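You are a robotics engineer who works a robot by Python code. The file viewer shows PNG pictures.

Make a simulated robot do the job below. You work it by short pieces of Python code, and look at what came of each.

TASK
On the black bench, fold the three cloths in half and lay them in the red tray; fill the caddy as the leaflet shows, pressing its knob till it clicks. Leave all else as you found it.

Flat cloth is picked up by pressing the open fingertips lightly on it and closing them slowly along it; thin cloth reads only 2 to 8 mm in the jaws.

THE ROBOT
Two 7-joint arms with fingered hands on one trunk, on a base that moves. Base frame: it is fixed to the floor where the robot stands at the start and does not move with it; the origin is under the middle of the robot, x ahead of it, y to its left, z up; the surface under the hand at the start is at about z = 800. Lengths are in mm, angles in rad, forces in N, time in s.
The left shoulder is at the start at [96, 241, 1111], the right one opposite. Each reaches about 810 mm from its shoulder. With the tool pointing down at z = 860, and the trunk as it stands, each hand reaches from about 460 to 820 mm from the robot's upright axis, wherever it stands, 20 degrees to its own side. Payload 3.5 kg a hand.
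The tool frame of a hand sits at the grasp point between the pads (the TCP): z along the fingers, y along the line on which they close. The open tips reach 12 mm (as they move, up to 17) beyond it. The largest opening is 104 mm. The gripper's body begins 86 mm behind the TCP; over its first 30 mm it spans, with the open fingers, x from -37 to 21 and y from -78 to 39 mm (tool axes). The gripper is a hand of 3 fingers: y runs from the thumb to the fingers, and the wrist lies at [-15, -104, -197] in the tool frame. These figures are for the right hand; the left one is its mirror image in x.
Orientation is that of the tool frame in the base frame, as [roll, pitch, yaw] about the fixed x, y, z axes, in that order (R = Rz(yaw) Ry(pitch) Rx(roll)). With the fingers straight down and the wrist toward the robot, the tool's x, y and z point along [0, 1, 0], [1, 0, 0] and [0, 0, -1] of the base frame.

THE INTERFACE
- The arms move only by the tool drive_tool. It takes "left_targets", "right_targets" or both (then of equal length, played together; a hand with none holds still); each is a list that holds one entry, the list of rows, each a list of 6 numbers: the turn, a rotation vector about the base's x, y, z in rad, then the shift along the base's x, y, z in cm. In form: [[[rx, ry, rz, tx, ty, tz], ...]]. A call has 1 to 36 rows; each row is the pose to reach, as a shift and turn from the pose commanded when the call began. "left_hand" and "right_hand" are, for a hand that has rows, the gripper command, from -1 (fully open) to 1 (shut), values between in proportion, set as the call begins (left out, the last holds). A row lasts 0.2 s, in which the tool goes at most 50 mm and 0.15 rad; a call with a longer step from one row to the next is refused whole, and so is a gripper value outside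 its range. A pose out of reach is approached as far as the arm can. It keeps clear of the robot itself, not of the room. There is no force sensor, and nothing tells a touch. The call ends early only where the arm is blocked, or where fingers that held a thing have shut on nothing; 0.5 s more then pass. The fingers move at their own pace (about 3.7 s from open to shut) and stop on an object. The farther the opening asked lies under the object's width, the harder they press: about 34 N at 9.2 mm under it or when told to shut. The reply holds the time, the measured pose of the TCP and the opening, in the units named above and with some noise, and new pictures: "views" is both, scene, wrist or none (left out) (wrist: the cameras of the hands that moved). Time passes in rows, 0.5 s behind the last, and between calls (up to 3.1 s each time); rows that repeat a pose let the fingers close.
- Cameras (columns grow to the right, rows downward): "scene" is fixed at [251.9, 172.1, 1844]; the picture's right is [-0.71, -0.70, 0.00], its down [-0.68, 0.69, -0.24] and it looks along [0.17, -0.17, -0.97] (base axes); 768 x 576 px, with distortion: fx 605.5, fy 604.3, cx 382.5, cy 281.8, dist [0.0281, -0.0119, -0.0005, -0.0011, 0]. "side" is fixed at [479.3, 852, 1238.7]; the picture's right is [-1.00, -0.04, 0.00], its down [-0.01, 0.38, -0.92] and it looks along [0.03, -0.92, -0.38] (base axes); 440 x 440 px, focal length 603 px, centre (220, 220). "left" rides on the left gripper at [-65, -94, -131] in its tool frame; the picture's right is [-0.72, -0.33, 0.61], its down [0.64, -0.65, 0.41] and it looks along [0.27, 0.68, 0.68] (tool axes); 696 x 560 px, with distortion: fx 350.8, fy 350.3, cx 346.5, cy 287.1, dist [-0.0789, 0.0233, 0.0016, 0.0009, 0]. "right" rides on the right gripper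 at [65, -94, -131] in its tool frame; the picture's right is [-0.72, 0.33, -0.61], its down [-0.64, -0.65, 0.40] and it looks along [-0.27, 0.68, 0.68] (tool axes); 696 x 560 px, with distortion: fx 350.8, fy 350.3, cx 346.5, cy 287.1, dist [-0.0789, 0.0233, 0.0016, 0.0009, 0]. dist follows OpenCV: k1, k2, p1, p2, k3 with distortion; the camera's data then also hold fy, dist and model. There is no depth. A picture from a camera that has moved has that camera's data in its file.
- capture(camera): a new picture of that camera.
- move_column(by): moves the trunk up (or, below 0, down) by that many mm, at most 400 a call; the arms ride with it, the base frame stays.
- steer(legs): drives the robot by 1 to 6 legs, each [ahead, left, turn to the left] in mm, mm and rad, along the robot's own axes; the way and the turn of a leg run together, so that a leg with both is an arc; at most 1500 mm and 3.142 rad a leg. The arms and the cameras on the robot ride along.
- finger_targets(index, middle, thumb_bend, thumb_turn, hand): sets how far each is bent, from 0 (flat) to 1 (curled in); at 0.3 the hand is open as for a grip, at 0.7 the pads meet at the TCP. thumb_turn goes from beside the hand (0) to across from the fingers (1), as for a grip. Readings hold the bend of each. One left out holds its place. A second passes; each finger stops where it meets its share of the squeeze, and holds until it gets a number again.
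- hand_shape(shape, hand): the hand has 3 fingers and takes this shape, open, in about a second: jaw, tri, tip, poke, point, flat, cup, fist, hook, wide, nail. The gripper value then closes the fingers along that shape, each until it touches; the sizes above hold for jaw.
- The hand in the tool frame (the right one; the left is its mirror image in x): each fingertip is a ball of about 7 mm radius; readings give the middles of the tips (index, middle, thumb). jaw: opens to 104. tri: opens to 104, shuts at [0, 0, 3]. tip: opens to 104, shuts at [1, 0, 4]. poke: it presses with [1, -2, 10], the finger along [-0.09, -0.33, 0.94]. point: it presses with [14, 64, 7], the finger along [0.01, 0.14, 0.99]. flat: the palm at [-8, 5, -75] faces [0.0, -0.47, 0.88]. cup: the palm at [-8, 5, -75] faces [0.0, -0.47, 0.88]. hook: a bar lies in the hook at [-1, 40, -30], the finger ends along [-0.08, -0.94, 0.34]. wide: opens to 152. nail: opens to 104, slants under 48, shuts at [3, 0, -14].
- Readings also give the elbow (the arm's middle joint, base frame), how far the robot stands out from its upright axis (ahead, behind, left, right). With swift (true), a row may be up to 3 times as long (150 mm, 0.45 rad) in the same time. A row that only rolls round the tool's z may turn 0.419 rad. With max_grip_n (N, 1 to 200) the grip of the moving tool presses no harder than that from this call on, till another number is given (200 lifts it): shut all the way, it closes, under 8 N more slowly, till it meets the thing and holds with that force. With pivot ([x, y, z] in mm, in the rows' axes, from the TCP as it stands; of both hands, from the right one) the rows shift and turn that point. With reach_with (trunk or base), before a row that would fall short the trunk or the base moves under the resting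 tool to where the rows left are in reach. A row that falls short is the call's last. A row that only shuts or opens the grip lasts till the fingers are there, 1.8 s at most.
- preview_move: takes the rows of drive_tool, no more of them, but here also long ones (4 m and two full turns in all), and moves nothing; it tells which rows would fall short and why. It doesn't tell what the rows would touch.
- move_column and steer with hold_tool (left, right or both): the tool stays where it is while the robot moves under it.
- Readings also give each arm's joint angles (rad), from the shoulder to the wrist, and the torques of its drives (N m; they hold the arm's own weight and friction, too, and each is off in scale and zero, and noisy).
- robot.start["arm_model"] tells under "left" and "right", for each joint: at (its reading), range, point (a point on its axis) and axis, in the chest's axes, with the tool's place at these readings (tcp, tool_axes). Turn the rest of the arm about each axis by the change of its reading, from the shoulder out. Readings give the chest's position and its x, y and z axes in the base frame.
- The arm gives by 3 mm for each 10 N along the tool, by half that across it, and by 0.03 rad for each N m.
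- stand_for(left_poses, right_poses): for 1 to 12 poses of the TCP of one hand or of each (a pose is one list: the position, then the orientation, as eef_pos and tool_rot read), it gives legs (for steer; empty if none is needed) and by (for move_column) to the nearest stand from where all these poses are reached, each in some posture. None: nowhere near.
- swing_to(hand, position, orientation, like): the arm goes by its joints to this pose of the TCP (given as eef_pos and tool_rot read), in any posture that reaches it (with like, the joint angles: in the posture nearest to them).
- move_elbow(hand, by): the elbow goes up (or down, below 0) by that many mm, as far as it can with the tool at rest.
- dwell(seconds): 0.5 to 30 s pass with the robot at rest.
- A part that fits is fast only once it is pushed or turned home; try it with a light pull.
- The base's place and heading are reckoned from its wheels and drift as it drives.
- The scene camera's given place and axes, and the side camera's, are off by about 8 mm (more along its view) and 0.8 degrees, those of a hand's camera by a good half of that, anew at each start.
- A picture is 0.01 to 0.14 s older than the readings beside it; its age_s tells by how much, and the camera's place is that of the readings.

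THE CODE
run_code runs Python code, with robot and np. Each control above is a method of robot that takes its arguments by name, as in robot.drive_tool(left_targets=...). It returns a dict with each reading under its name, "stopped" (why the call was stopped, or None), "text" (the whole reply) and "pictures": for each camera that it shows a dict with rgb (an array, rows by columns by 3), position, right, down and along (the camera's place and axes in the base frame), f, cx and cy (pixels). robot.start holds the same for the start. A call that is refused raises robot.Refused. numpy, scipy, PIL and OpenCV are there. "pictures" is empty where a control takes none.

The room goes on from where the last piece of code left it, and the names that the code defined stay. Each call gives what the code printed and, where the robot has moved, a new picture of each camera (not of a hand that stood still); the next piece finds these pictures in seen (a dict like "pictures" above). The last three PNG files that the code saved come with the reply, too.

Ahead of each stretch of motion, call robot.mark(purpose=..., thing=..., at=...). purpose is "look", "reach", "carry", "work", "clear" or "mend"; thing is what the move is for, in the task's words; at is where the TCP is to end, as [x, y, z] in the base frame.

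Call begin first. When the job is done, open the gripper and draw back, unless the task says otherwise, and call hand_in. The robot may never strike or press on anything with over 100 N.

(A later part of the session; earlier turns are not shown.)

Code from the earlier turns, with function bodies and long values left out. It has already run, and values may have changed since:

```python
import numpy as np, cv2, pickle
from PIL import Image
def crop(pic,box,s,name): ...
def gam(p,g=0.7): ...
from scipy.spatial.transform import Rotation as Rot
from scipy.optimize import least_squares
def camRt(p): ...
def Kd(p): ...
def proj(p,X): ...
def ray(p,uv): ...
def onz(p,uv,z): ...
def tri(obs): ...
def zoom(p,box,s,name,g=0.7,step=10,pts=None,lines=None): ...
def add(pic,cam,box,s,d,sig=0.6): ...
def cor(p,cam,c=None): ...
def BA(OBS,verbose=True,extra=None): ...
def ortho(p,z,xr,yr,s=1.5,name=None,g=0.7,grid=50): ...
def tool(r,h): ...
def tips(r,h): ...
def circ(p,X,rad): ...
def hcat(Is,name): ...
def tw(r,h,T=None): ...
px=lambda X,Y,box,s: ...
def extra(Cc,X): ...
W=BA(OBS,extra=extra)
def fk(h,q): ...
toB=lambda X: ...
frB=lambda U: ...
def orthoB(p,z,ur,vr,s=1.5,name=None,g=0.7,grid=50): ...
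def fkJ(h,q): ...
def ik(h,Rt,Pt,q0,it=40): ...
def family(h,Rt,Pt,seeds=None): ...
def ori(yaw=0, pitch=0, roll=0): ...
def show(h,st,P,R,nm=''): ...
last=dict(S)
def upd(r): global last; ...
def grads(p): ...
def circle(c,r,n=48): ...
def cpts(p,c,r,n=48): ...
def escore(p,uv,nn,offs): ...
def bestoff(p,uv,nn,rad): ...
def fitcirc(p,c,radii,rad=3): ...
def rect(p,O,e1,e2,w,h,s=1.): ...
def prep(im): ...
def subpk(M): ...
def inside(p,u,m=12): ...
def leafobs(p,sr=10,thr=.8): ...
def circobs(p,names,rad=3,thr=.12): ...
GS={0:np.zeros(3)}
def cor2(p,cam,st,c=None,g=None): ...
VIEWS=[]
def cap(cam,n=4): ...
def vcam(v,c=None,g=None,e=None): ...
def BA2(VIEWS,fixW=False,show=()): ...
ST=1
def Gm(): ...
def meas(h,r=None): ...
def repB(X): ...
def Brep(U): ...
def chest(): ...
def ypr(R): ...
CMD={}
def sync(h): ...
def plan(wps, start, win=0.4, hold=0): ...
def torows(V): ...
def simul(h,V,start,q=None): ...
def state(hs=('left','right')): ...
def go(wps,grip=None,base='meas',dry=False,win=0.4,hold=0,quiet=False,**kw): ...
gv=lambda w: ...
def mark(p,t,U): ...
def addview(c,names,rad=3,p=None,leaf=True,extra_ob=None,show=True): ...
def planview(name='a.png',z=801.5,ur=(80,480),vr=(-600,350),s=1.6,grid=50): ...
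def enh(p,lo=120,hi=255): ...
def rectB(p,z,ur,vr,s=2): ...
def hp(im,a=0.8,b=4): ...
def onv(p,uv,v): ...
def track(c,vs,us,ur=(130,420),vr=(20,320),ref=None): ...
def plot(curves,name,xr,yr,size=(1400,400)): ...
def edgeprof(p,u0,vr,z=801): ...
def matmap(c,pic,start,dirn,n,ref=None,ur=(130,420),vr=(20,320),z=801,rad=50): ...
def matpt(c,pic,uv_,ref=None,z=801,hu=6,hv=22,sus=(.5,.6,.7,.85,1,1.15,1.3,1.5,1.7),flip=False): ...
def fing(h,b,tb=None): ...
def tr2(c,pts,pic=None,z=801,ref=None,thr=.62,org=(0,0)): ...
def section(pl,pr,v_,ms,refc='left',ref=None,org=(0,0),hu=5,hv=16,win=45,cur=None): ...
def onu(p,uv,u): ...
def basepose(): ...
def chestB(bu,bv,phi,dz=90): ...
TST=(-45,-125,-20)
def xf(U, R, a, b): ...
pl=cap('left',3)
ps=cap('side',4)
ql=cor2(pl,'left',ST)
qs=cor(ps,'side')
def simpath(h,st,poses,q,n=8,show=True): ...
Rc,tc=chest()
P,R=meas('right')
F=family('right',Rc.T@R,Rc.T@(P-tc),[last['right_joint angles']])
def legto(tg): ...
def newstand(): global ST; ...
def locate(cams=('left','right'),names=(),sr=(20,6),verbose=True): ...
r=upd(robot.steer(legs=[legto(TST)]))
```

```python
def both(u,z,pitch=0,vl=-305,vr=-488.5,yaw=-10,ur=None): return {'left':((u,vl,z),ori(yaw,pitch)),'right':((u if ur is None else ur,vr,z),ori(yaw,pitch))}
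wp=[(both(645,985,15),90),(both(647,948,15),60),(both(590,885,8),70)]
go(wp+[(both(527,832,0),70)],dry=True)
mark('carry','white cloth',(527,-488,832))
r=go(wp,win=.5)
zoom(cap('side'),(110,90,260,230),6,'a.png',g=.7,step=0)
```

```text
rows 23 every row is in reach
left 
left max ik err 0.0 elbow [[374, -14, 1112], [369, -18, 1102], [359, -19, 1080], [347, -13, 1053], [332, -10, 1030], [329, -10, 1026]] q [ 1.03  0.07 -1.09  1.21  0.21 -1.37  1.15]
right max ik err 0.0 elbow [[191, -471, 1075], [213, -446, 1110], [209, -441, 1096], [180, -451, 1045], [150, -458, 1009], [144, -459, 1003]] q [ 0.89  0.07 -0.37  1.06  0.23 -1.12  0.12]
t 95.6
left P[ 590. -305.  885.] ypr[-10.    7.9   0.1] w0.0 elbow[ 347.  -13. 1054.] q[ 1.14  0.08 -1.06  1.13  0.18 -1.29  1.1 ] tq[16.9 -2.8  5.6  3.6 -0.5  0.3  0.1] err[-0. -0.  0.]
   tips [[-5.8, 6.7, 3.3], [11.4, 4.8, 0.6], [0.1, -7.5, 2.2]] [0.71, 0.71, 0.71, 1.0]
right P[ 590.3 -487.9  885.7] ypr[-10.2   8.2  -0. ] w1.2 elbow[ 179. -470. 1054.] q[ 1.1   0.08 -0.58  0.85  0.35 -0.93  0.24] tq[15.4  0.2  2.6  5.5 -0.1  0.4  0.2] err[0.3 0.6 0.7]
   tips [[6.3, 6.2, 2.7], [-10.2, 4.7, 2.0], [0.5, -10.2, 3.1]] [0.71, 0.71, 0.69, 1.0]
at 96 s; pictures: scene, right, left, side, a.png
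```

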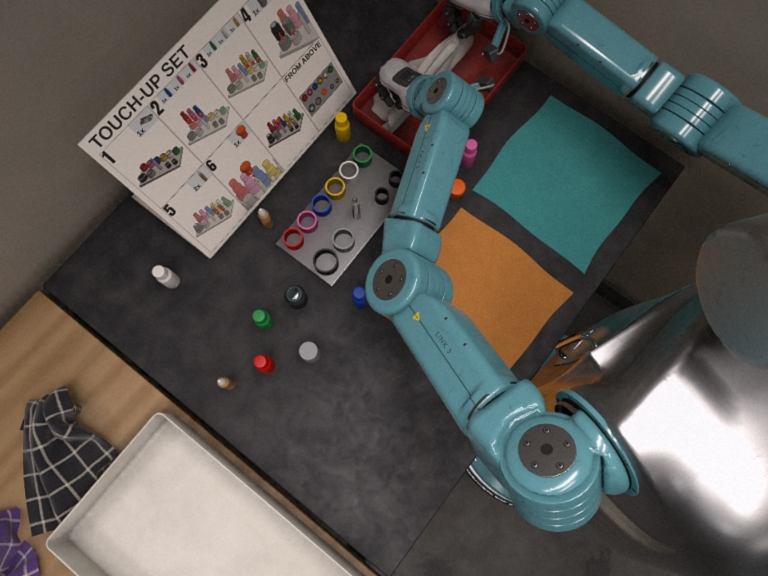

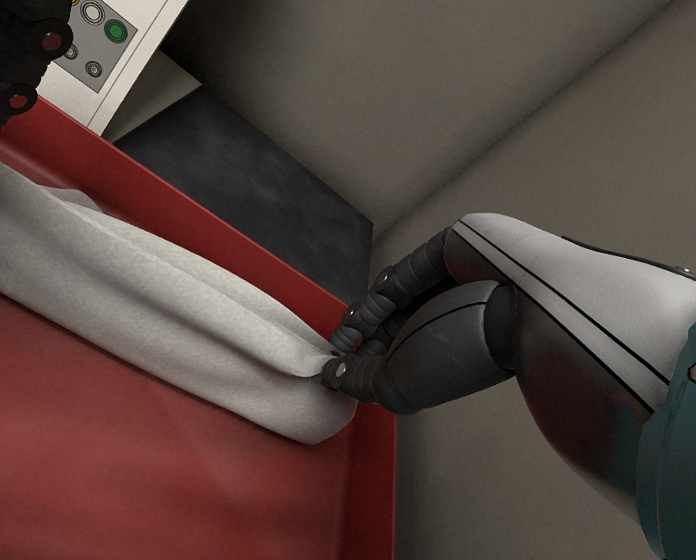

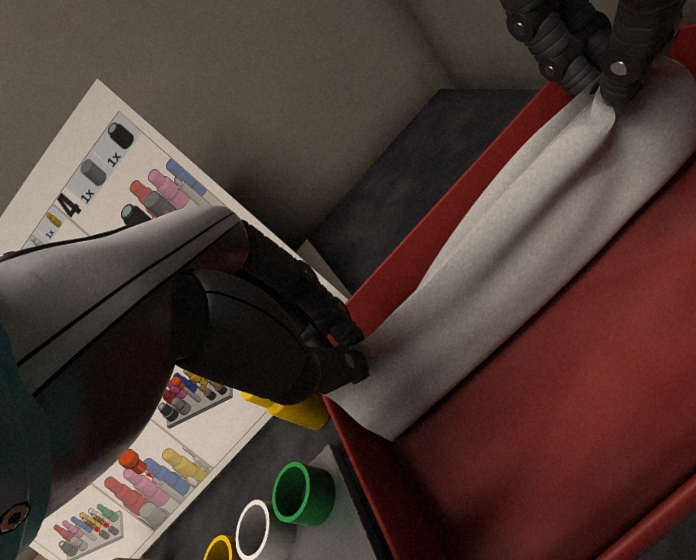

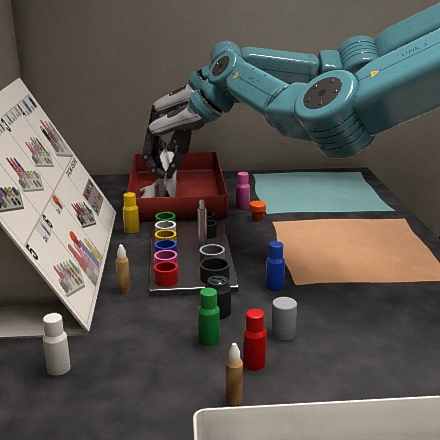

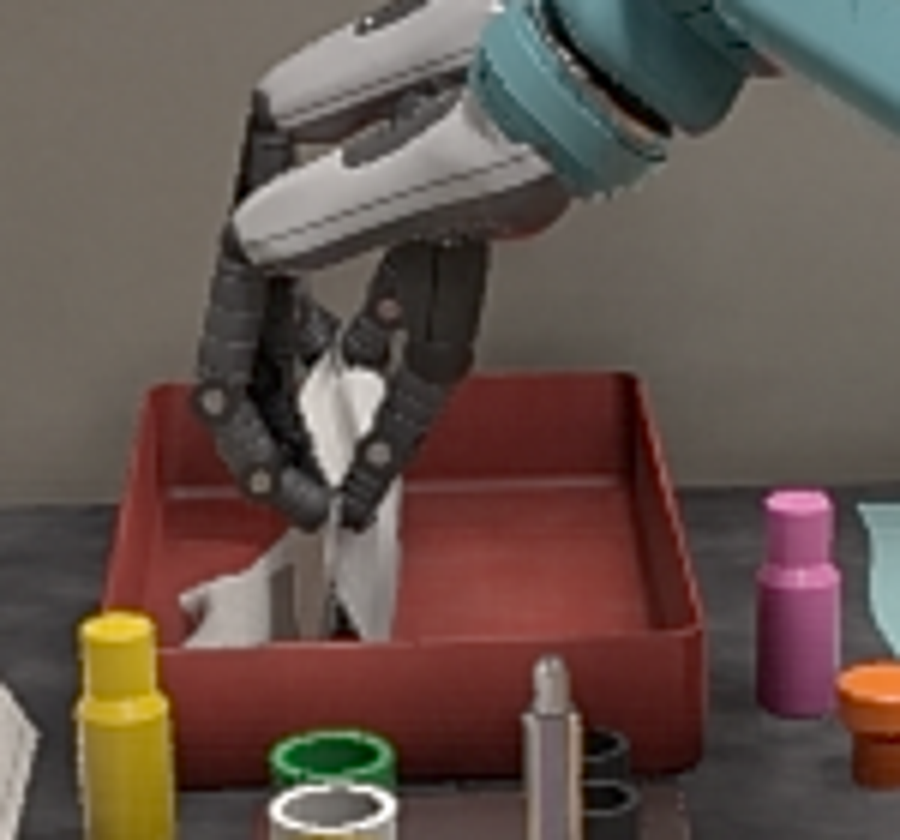

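```python
mark('carry','white cloth',(525,-488,830))
r=go([(both(550,856,3),70),(both(524,829,0),50)],win=.4)
print(r['stands out'])
zoom(cap('side'),(110,90,260,230),6,'a.png',g=.7,step=0)
```

```text
t 98.0
left P[ 523.6 -305.3  829.4] ypr[-10.1   0.5  -0.2] w0.0 elbow[ 325.  -10. 1021.] q[ 1.01  0.06 -1.08  1.22  0.18 -1.38  1.15] tq[14.1 -2.6  4.9  4.4 -0.5  0.2  0.1] err[-0.4 -0.3  0.4]
   tips [[-5.8, 6.7, 3.3], [11.4, 4.8, 0.6], [0.1, -7.5, 2.2]] [0.71, 0.71, 0.7, 1.0]
right P[ 524.  -489.   828.6] ypr[-9.8  0.  -0.1] w1.1 elbow[ 139. -486. 1011.] q[ 0.93  0.18 -0.58  1.07  0.37 -1.08  0.25] tq[14.1  0.5  2.8  4.7 -0.1  0.4  0.1] err[-0.  -0.5 -0.4]
   tips [[6.3, 6.2, 2.7], [-10.2, 4.7, 2.0], [0.5, -10.2, 3.1]] [0.71, 0.71, 0.69, 1.0]
[710.0, 240.0, 310.0, 350.0]
at 98 s; pictures: scene, right, left, side, a.png
```

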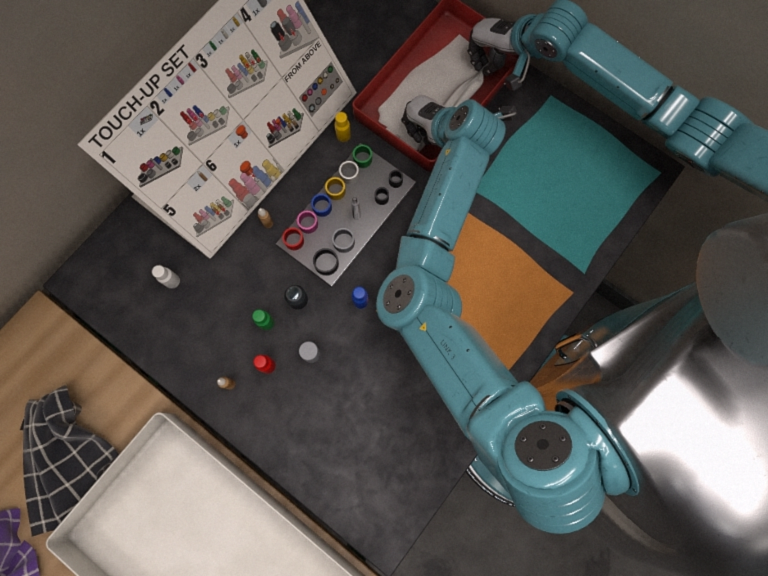

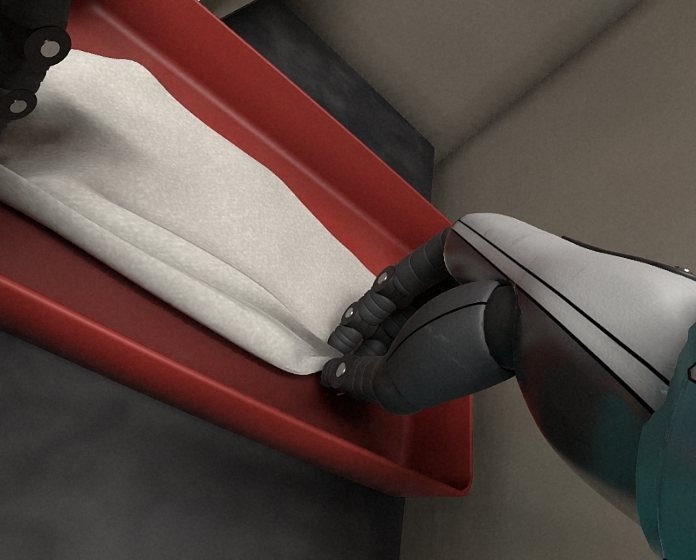

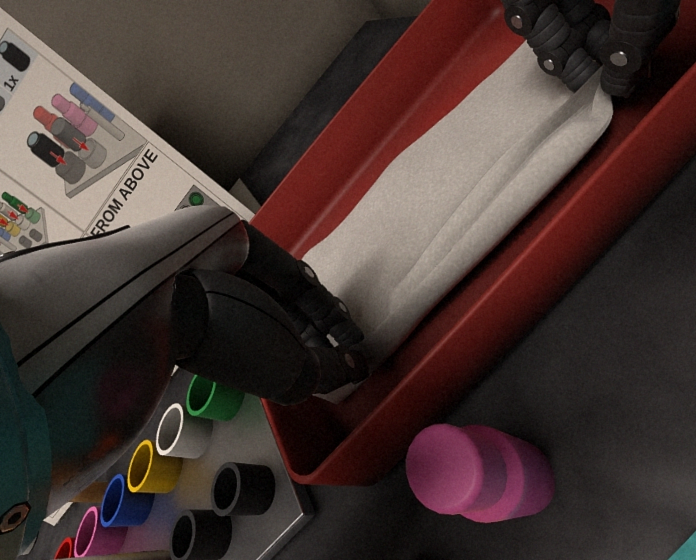

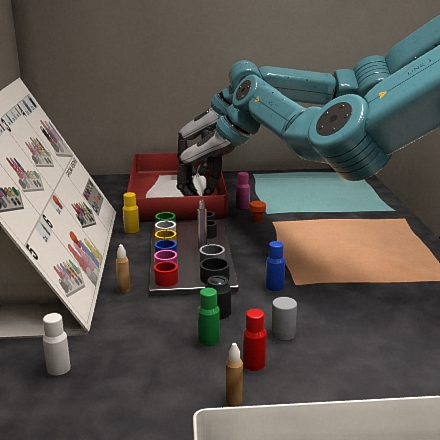

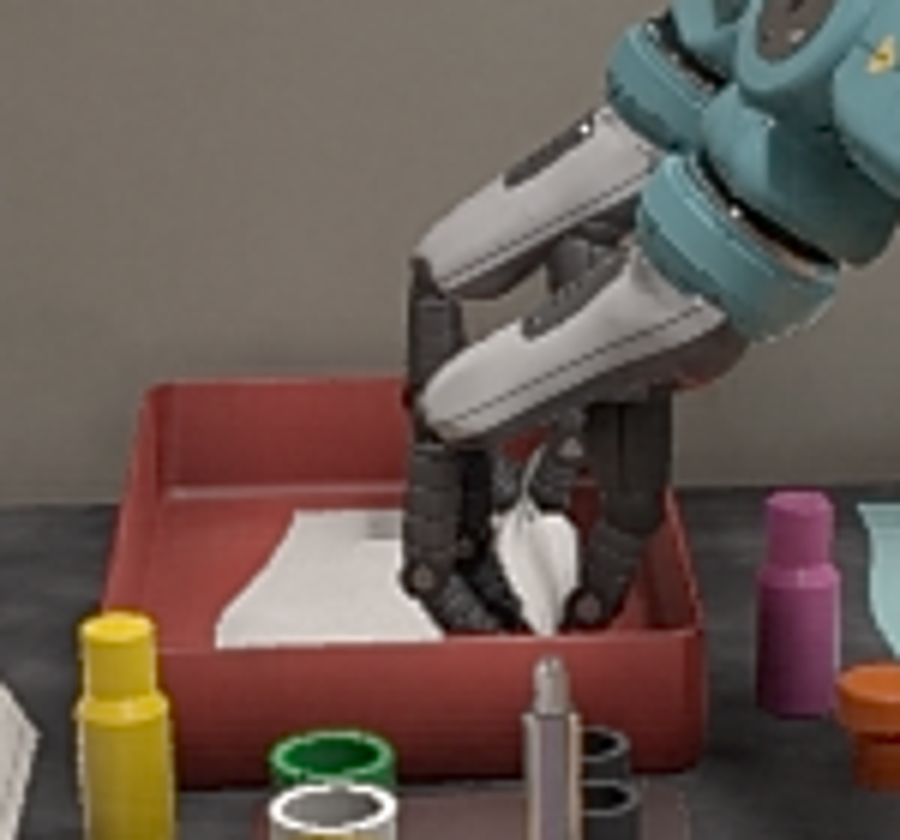

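```python
def trayview(name='a.png',z=806,cams=('scene',),s=3.2):
    Is=[]
    for c in cams:
        q=cor2(cap(c,4),c,ST); Is.append(orthoB(q,z,(470,680),(-570,-250),s,None,g=.8,grid=20))
    I=Image.new('RGB',(Is[0].width,sum(i.height for i in Is)))
    for k,i in enumerate(Is): I.paste(i,(0,k*i.height))
    I.save(name)
trayview('a.png',cams=('scene','right'))
```

```text
at 98 s; pictures: a.png
```

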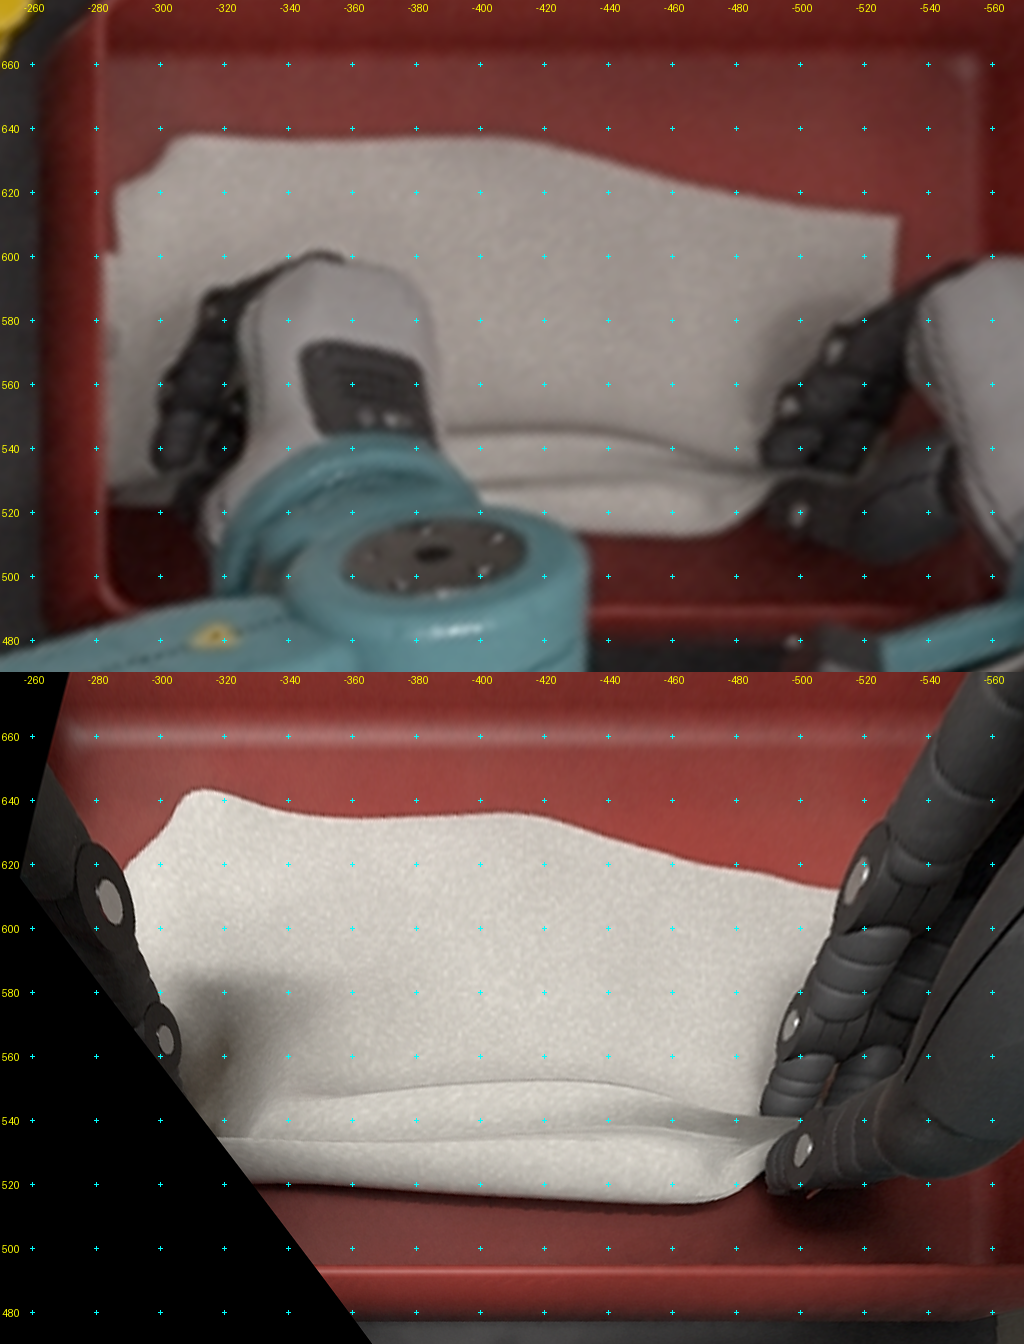

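```python
mark('clear','white cloth',(540,-485,930))
r=go([(both(523,826,0),40,.7),(both(524,865,0),60),(both(540,930,5,vr=-484),100)],grip={'left':gv(22),'right':gv(22)},win=.3)
trayview('a.png',cams=('scene','right'))
```

```text
t 101.3
left P[ 540.6 -304.5  930.2] ypr[-10.1   4.8   0.1] w23.4 elbow[ 351.   -7. 1054.] q[ 1.14  0.1  -1.02  1.39  0.23 -1.56  1.1 ] tq[15.  -2.2  5.4  4.  -0.6  0.4  0.2] err[0.6 0.5 0.2]
   tips [[-6.1, 18.0, 3.7], [11.2, 17.5, 3.6], [-0.1, -19.4, 2.9]] [0.62, 0.62, 0.61, 1.0]
right P[ 539.8 -484.   930. ] ypr[-10.1   4.8  -0.1] w22.2 elbow[ 152. -496. 1033.] q[ 1.02  0.19 -0.54  1.26  0.37 -1.26  0.29] tq[14.   0.7  2.9  5.  -0.   0.5  0.2] err[-0.2  0.   0. ]
   tips [[6.3, 17.8, 3.7], [-11.6, 19.0, 3.7], [-0.1, -19.2, 3.8]] [0.61, 0.61, 0.62, 1.0]
at 101 s; pictures: scene, right, left, side, a.png
```

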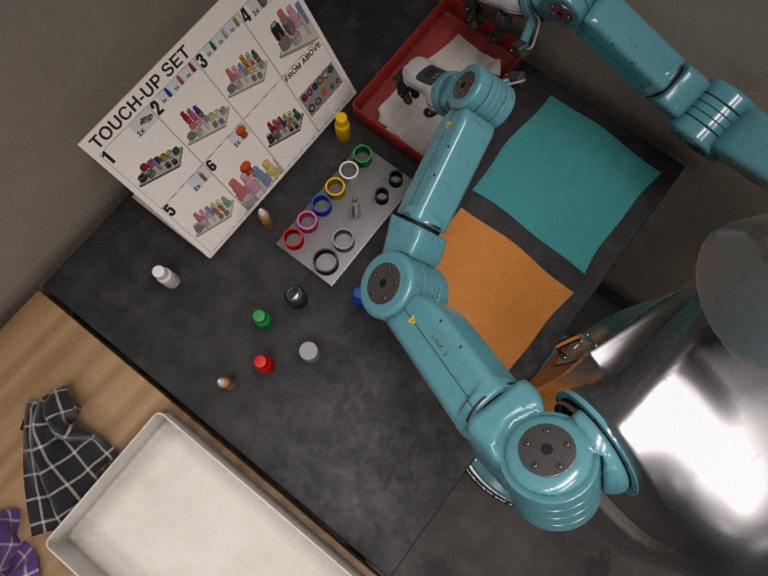

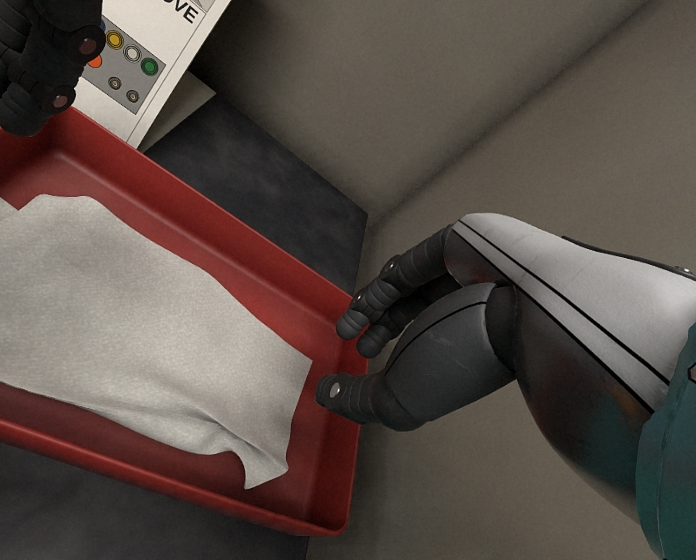

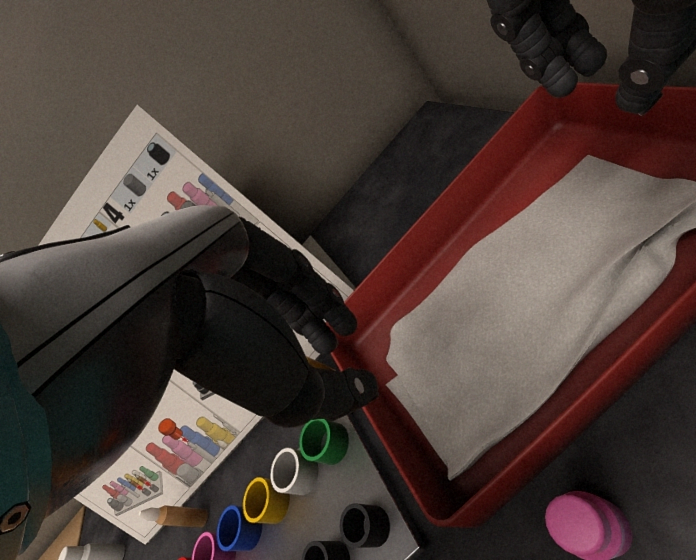

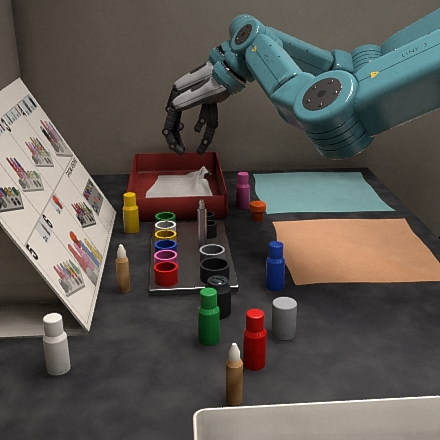

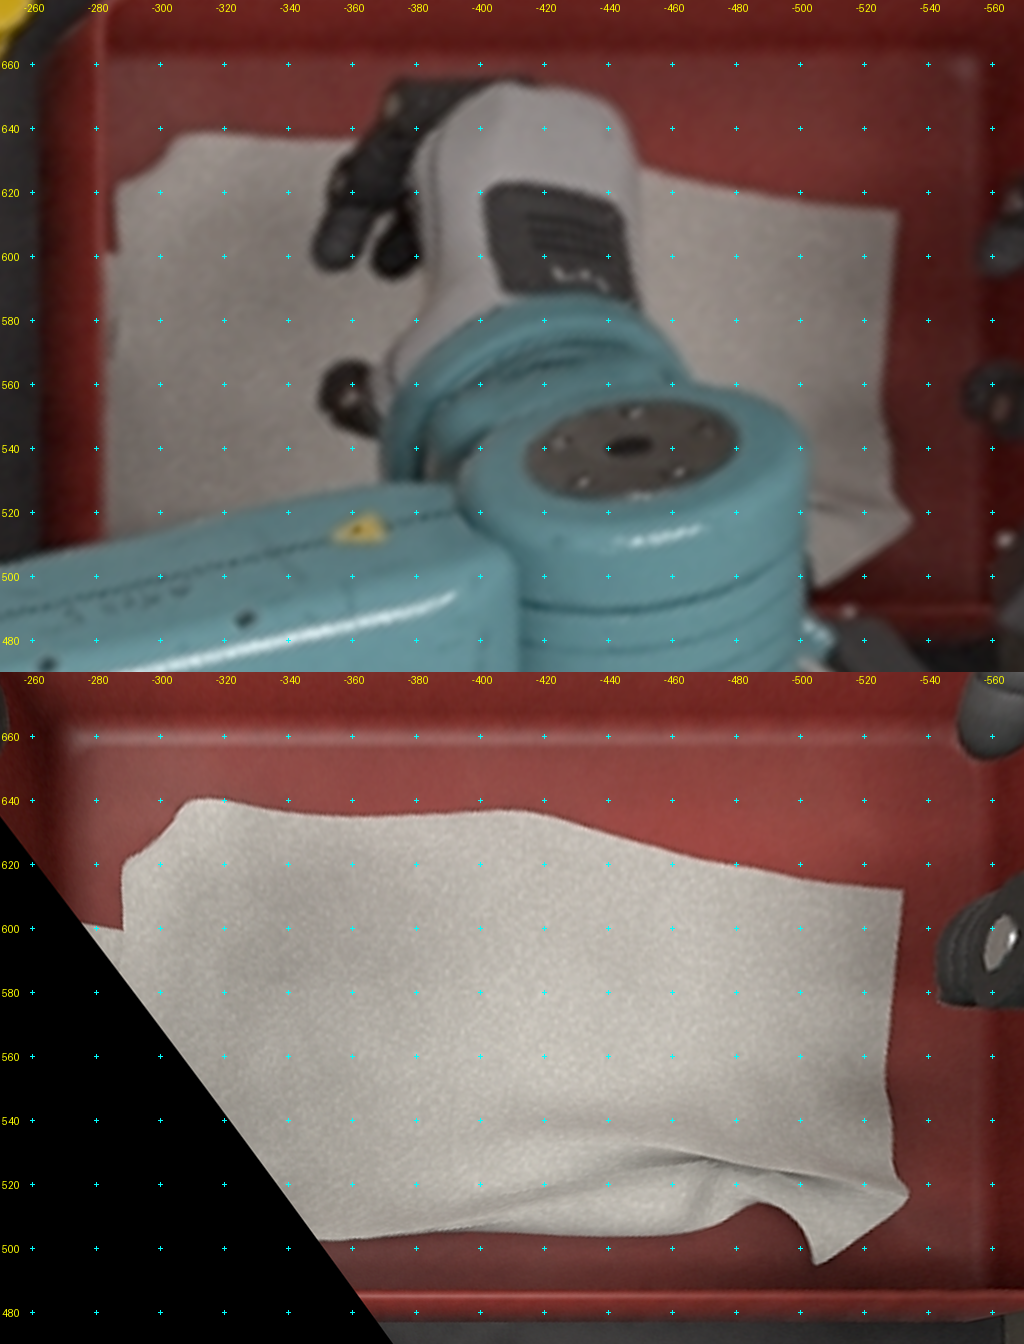

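```python
bp=basepose(); q=np.array(last['right_joint angles']); ql_=np.array(last['left_joint angles'])
for SST in [(-210,-126,-20),(-220,-100,-21),(-240,-100,-20)]:
    print(SST)
    Lc=xf((575,-305,1030),ori(-10,12),TST,SST); Rc_=xf((575,-486,1030),ori(-10,12),TST,SST)
    ps_=[((275,-490,830),ori(-10)),((275,-490,811),ori(-10)),((285,-490,900),ori(-10,3)),((330,-485,1010),ori(-10,10)),Rc_]
    simpath('right',SST,ps_,q)
    Rc,tc=chest(); P,R=meas('right'); F=family('right',Rc.T@R,Rc.T@(P-tc),[q]); q2=min(F,key=lambda q:abs(q[1]+0.02)); print(np.round(Rc@fkJ('right',q2)[2][3]+tc))
    simpath('right',SST,ps_,q2)
    simpath('left',SST,[((276,-310,830),ori(-10)),((276,-310,811),ori(-10)),((330,-305,1010),ori(-10,10)),Lc],ql_)
```

```text
(-210, -126, -20)
 el[-103 -518  970] q2 0.35 q4 1.56 q6 -1.25 e0 | el[-106 -514  966] q2 0.35 q4 1.52 q6 -1.20 e0 | el[ -86 -527  986] q2 0.36 q4 1.68 q6 -1.39 e0 | el[ -34 -525 1030] q2 0.29 q4 1.65 q6 -1.48 e0 | el[  16 -498 1079] q2 0.15 q4 1.22 q6 -1.29 e0 | wall gap -15
[ 160. -448. 1015.]
 el[ -95 -452  944] q2 0.11 q4 1.56 q6 -1.33 e0 | el[-100 -450  941] q2 0.11 q4 1.52 q6 -1.27 e0 | el[ -75 -458  958] q2 0.11 q4 1.68 q6 -1.47 e0 | el[ -20 -462 1005] q2 0.05 q4 1.65 q6 -1.56 e0 | el[  25 -453 1062] q2 -0.02 q4 1.22 q6 -1.34 e0 | wall gap 36
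 el[140  -1 997] q2 0.08 q4 1.49 q6 -1.58 e0 | el[135  -1 992] q2 0.07 q4 1.45 q6 -1.53 e0 | el[ 189  -12 1069] q2 0.09 q4 1.66 q6 -1.82 e0 | el[ 202  -15 1099] q2 0.09 q4 1.39 q6 -1.61 e0 | wall gap 246
(-220, -100, -21)
 el[-106 -496  980] q2 0.35 q4 1.45 q6 -1.20 e0 | el[-108 -493  976] q2 0.34 q4 1.41 q6 -1.15 e0 | el[ -93 -506  996] q2 0.36 q4 1.57 q6 -1.34 e0 | el[ -45 -505 1040] q2 0.29 q4 1.54 q6 -1.42 e0 | el[  -1 -476 1079] q2 0.15 q4 1.22 q6 -1.29 e0 | wall gap 5
[ 160. -448. 1015.]
 el[ -96 -437  956] q2 0.12 q4 1.45 q6 -1.28 e0 | el[-100 -435  953] q2 0.12 q4 1.41 q6 -1.23 e0 | el[ -79 -444  970] q2 0.12 q4 1.57 q6 -1.42 e0 | el[ -29 -447 1017] q2 0.07 q4 1.54 q6 -1.50 e0 | el[   9 -432 1063] q2 -0.02 q4 1.22 q6 -1.34 e0 | wall gap 36
 el[ 132   -1 1006] q2 0.01 q4 1.37 q6 -1.54 e0 | el[ 127   -1 1001] q2 0.01 q4 1.32 q6 -1.49 e0 | el[ 179   -9 1078] q2 0.04 q4 1.54 q6 -1.77 e0 | el[ 194    4 1099] q2 0.09 q4 1.39 q6 -1.61 e0 | wall gap 246
(-240, -100, -20)
 el[-107 -492  986] q2 0.32 q4 1.37 q6 -1.18 e0 | el[-109 -488  982] q2 0.31 q4 1.32 q6 -1.12 e0 | el[ -95 -502 1002] q2 0.34 q4 1.49 q6 -1.31 e0 | el[ -50 -500 1048] q2 0.28 q4 1.45 q6 -1.38 e0 | el[ -15 -472 1079] q2 0.15 q4 1.22 q6 -1.29 e0 | wall gap 10
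[ 160. -448. 1015.]
 el[ -98 -437  964] q2 0.11 q4 1.37 q6 -1.25 e0 | el[-101 -435  961] q2 0.11 q4 1.32 q6 -1.19 e0 | el[ -83 -443  978] q2 0.11 q4 1.49 q6 -1.39 e0 | el[ -36 -446 1027] q2 0.07 q4 1.45 q6 -1.46 e0 | el[  -5 -428 1062] q2 -0.02 q4 1.22 q6 -1.34 e0 | wall gap 36
 el[ 113   -4 1014] q2 -0.01 q4 1.27 q6 -1.47 e0 | el[ 109   -5 1010] q2 -0.02 q4 1.23 q6 -1.42 e0 | el[ 159   -8 1086] q2 0.02 q4 1.44 q6 -1.70 e0 | el[ 172   11 1100] q2 0.09 q4 1.39 q6 -1.61 e0 | wall gap 246
at 101 s; pictures: none, as the robot has not moved
```

```python
SST=(-215,-110,-20.3)
mark('reach','teal cloth',(275,-490,812))
r=upd(robot.move_elbow(hand='right',by=-16)); print(r['stopped'],repB(last['right_elbow']))
r=upd(robot.steer(legs=[legto(SST)])); print(r['stopped'],r['time_s']); newstand(); print(np.round(basepose(),1))
pics=locate(names=['r_green','r_white','r_yellow','r_p1','r_p2','knob','pink','yellow']); state()
trayview('a.png',cams=('scene',))
REFC={c:dict(p=cap(c,6),cam=c,st=ST) for c in ('left','right')}
p=planview('b.png',ur=(120,440),vr=(-570,-250),s=2.5,grid=25)
```

```text
None [ 154.42 -474.13 1024.  ]
None 104.1
[-214.9 -108.1  -20.4]
located {'left': 12, 'right': 1} median px 0.06 base [-216.5 -107.1  -20.3]
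left P[ 369.2 -287.8  929.4] ypr[-10.1   4.7   0.1] w23.4 elbow[ 179.   10. 1055.] q[ 1.13  0.1  -1.02  1.38  0.23 -1.55  1.1 ] tq[15.5 -2.9  5.5  3.9 -0.5  0.4  0.2]
   tips [[-6.1, 18.0, 3.7], [11.2, 17.5, 3.6], [-0.1, -19.4, 2.9]] [0.62, 0.62, 0.61, 1.0]
right P[ 368.5 -467.3  929.6] ypr[-10.1   4.8  -0.1] w22.2 elbow[ -17. -457. 1024.] q[ 0.97  0.11 -0.41  1.25  0.27 -1.29  0.2 ] tq[14.3 -0.3  2.3  5.4  0.   0.4  0.2]
   tips [[6.3, 17.8, 3.7], [-11.6, 19.0, 3.7], [-0.1, -19.2, 3.8]] [0.61, 0.61, 0.62, 1.0]
at 104 s; pictures: scene, right, left, side, a.png, b.png
```

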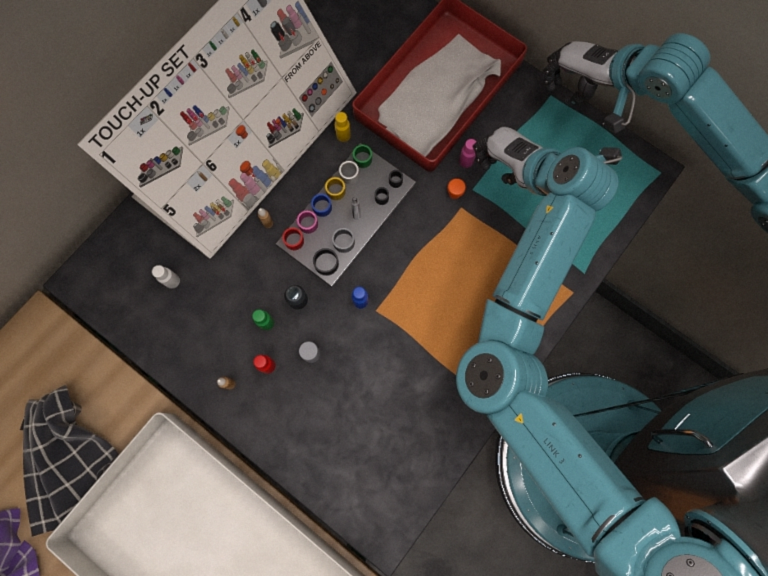

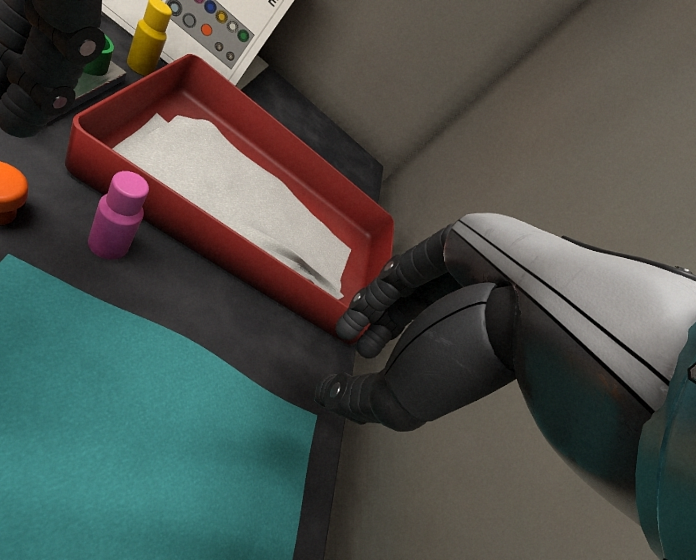

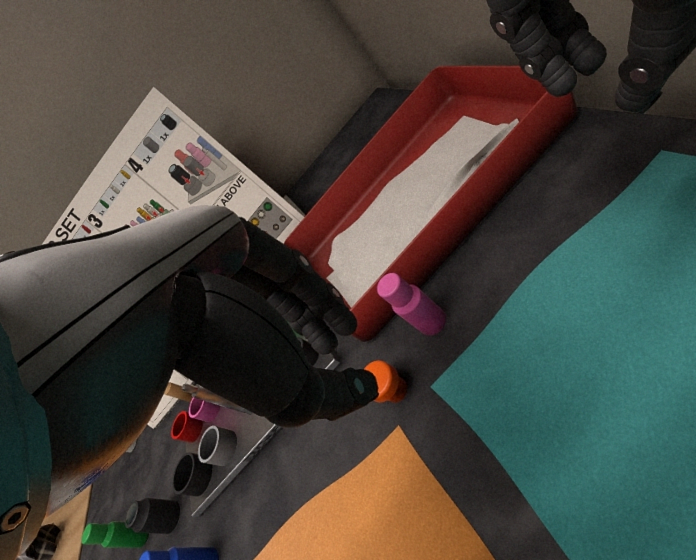

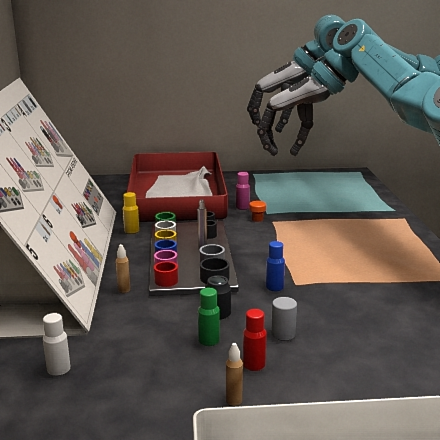

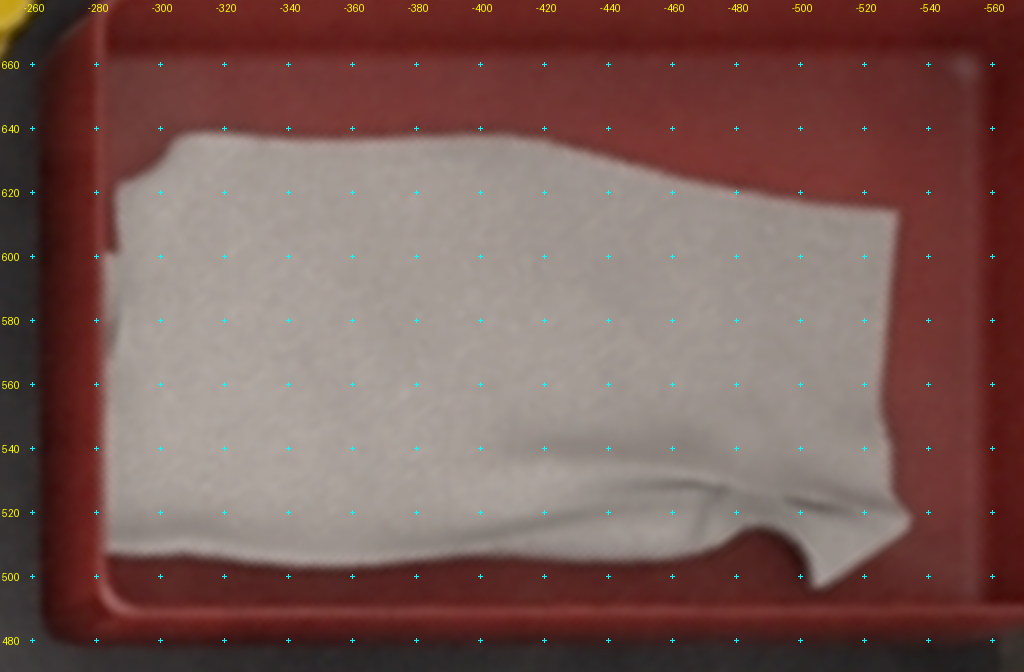

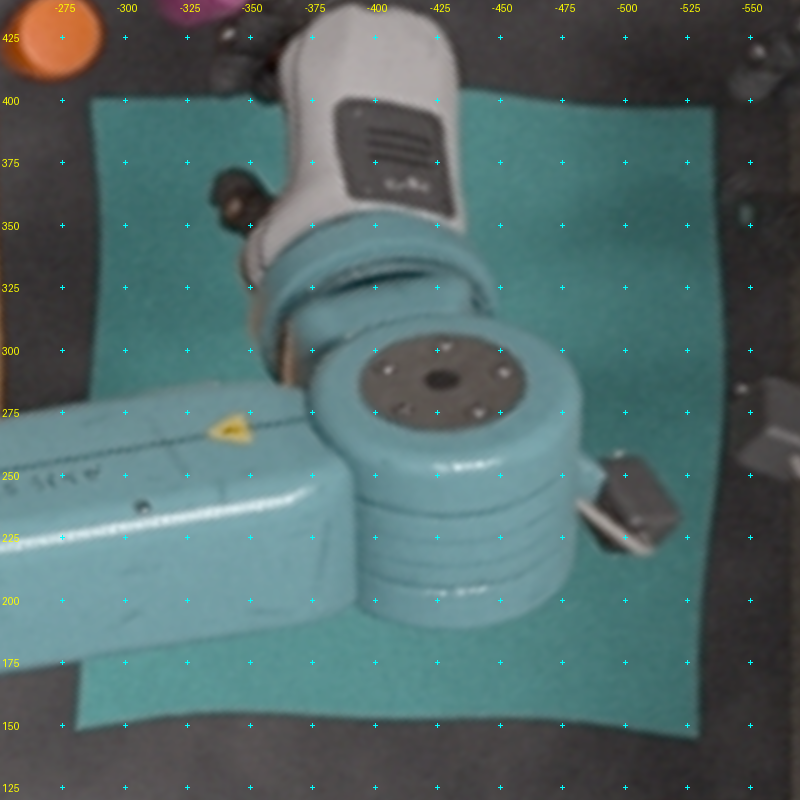

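```python
def two(L,R,z,yaw=-10,pitch=0): return {'left':((L[0],L[1],z),ori(yaw,pitch)),'right':((R[0],R[1],z),ori(yaw,pitch))}
TL_,TR_=(276.5,-309),(274.5,-490)
bp=basepose()
simpath('right',(*bp,90),[((*TR_,830),ori(-10)),((*TR_,811),ori(-10)),((285,-490,900),ori(-10,3)),((330,-480,1010),ori(-10,10)),xf((575,-486,1030),ori(-10,12),TST,bp)],np.array(last['right_joint angles']))
wp=[(two((285,-308),(283,-488),860),130),(two(TL_,TR_,826),70)]
go(wp,dry=True)
```

```text
el[-103 -477  962] q2 0.26 q4 1.50 q6 -1.26 e0 | el[-106 -474  959] q2 0.25 q4 1.46 q6 -1.21 e0 | el[ -86 -485  977] q2 0.26 q4 1.61 q6 -1.40 e0 | el[ -34 -484 1022] q2 0.20 q4 1.59 q6 -1.49 e0 | el[  11 -461 1070] q2 0.08 q4 1.22 q6 -1.32 e0 | wall gap 26
rows 9 every row is in reach
left 
left max ik err 0.0 elbow [[177, 10, 1052], [165, 6, 1036], [149, 1, 1019], [139, 0, 1007], [134, 0, 1003], [134, 0, 1003]] q [ 0.93  0.02 -1.16  1.39  0.12 -1.54  1.28]
right max ik err 0.0 elbow [[-21, -459, 1020], [-48, -468, 997], [-80, -476, 976], [-98, -477, 965], [-103, -475, 961], [-103, -475, 961]] q [ 0.64  0.26 -0.37  1.5   0.31 -1.25  0.18]
at 104 s; pictures: scene, side
```

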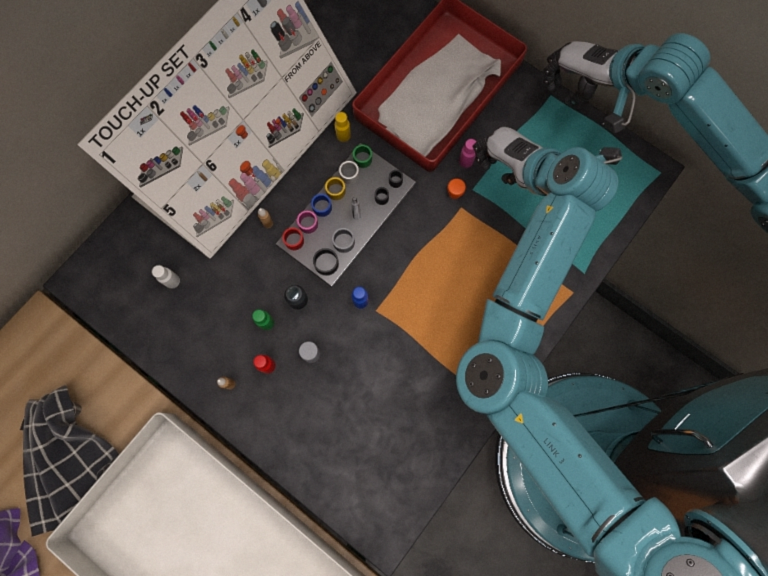

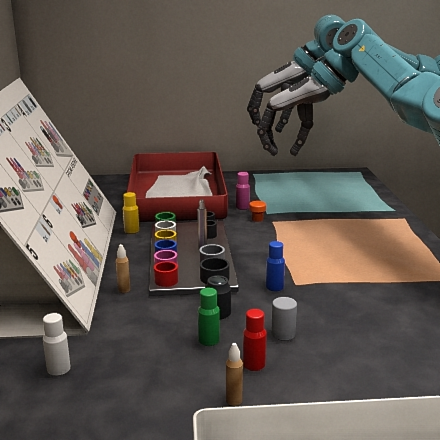

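```python
mark('reach','teal cloth',(*TR_,812))
r=go(wp,grip={'left':gv(52),'right':gv(52)},quiet=True)
REFC={c:dict(p=cap(c,6),cam=c,st=ST) for c in ('left','right')}
r=go([(two(TL_,TR_,810.7),30)])
```

```text
t 107.7
left P[ 276.  -308.9  812.4] ypr[-10.1  -0.   -0. ] w51.1 elbow[127.  -1. 997.] q[ 0.9   0.01 -1.15  1.35  0.09 -1.5   1.27] tq[11.2 -4.2  3.8  3.2  0.2  0.1  0. ] err[-0.5  0.1  1.7]
   tips [[-7.0, 33.0, 3.6], [11.9, 32.8, 4.4], [0.2, -33.3, 2.5]] [0.5, 0.5, 0.5, 1.0]
right P[ 274.5 -490.   812.6] ypr[-10.1   0.1   0.1] w49.4 elbow[-108. -490.  967.] q[ 0.66  0.32 -0.47  1.46  0.35 -1.18  0.25] tq[10.   1.2  2.4  3.8  0.2 -0.1  0.2] err[0.  0.  1.9]
   tips [[6.3, 34.0, 4.0], [-10.7, 34.1, 4.1], [0.0, -34.0, 3.1]] [0.5, 0.5, 0.51, 1.0]
at 108 s; pictures: scene, right, left, side
```

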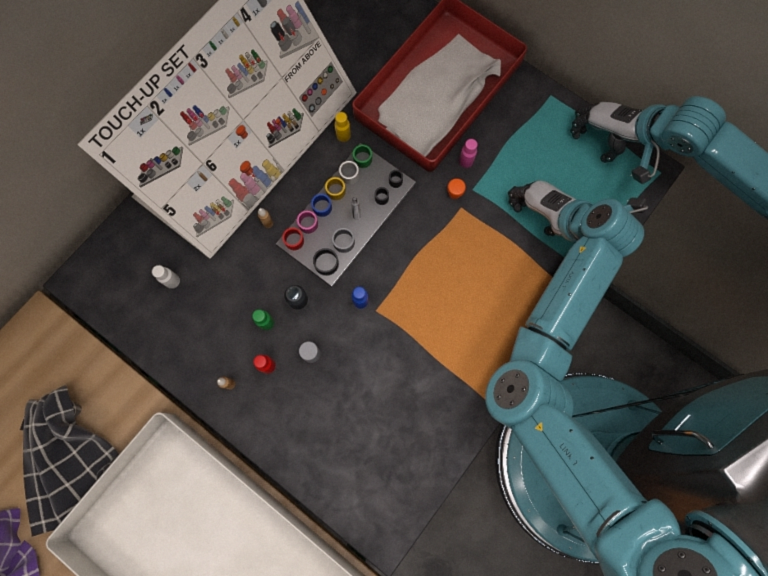

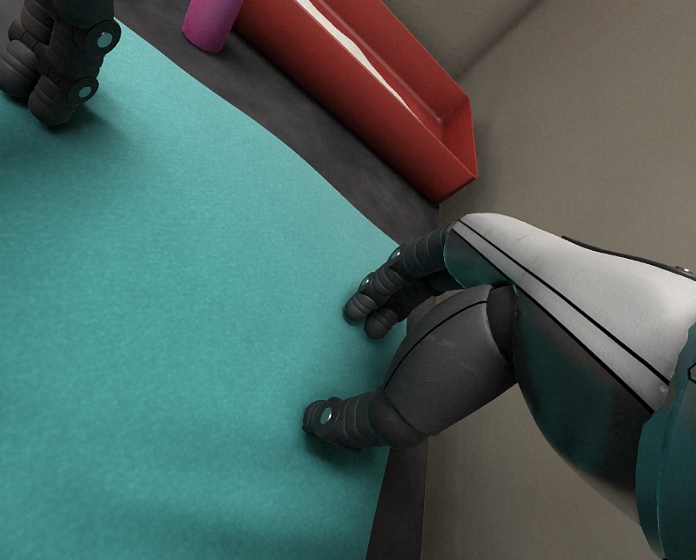

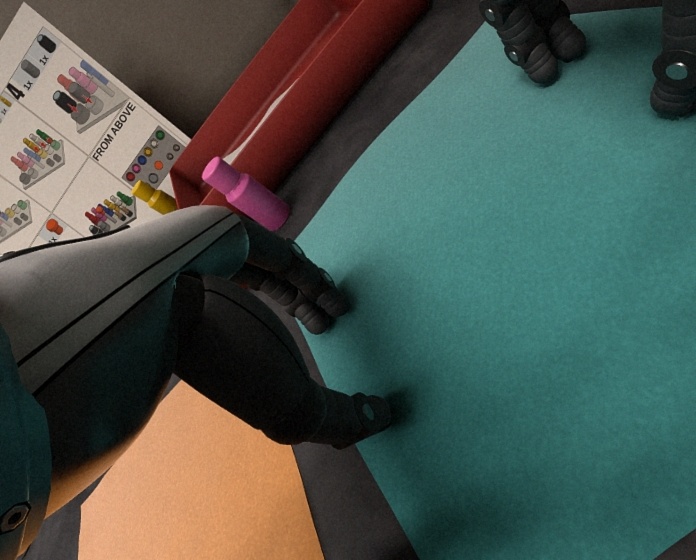

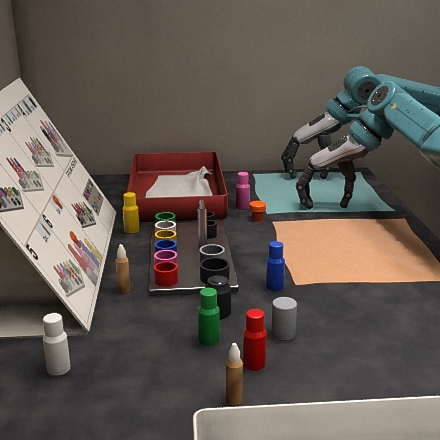

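```python
mark('work','teal cloth',(*TL_,812))
r=go([(two(TL_,TR_,810.7),30,0.2)],base='cmd',grip={'left':gv(22),'right':gv(22)},win=0.01)
def clothviews(v0,name='b.png',g=1.0):
    pl=cap('left',6); pr=cap('right',6)
    hcat([orthoB(cor2(q,c,ST),801,(160,420),(v0-150,v0+150),2.5,None,g=g,grid=20) for c,q in (('left',pl),('right',pr))],name); return pl,pr
pl,pr=clothviews(-410,g=.8)
org=(0,-580)
tr2('left',[(u,-345) for u in range(230,320,10)],pl,org=org); tr2('right',[(u,-460) for u in range(230,320,10)],pr,org=org)
zoom(cap('side'),(250,140,410,230),7,'a.png',g=.9,step=0)
```

```text
STOPPED stopped in row 1 (right hand): the held thing left the tool; the commanded pose is now the measured one
t 108.9
left P[ 276.  -308.9  810.9] ypr[-10.1  -0.3   0. ] w16.3 elbow[127.  -1. 997.] q[ 0.9   0.01 -1.14  1.35  0.09 -1.5   1.27] tq[13.  -4.4  4.6  4.3 -0.4  0.2  0.1] err[-0.5  0.1  0.2]
   tips [[-4.4, 9.5, 0.9], [11.2, 11.7, 0.3], [0.2, 0.0, -2.8]] [0.71, 0.7, 0.66, 1.0]
right P[ 274.5 -489.6  811.8] ypr[-10.1   0.1  -0. ] w19.9 elbow[-108. -490.  967.] q[ 0.66  0.32 -0.47  1.46  0.35 -1.18  0.25] tq[10.1  2.1  3.   4.6 -0.1  0.2  0.2] err[-0.   0.4  1.1]
   tips [[5.9, 16.5, 3.3], [-11.3, 17.2, 3.5], [0.5, -15.8, 2.1]] [0.64, 0.63, 0.62, 1.0]
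left v -345 230>230 240>239 280>286 290>298 300>308 310>319
right v -460 230>224 240>235 250>246 260>256 270>265 280>275 290>286 300>296 310>308
at 110 s; pictures: scene, right, left, side, b.png, a.png
```

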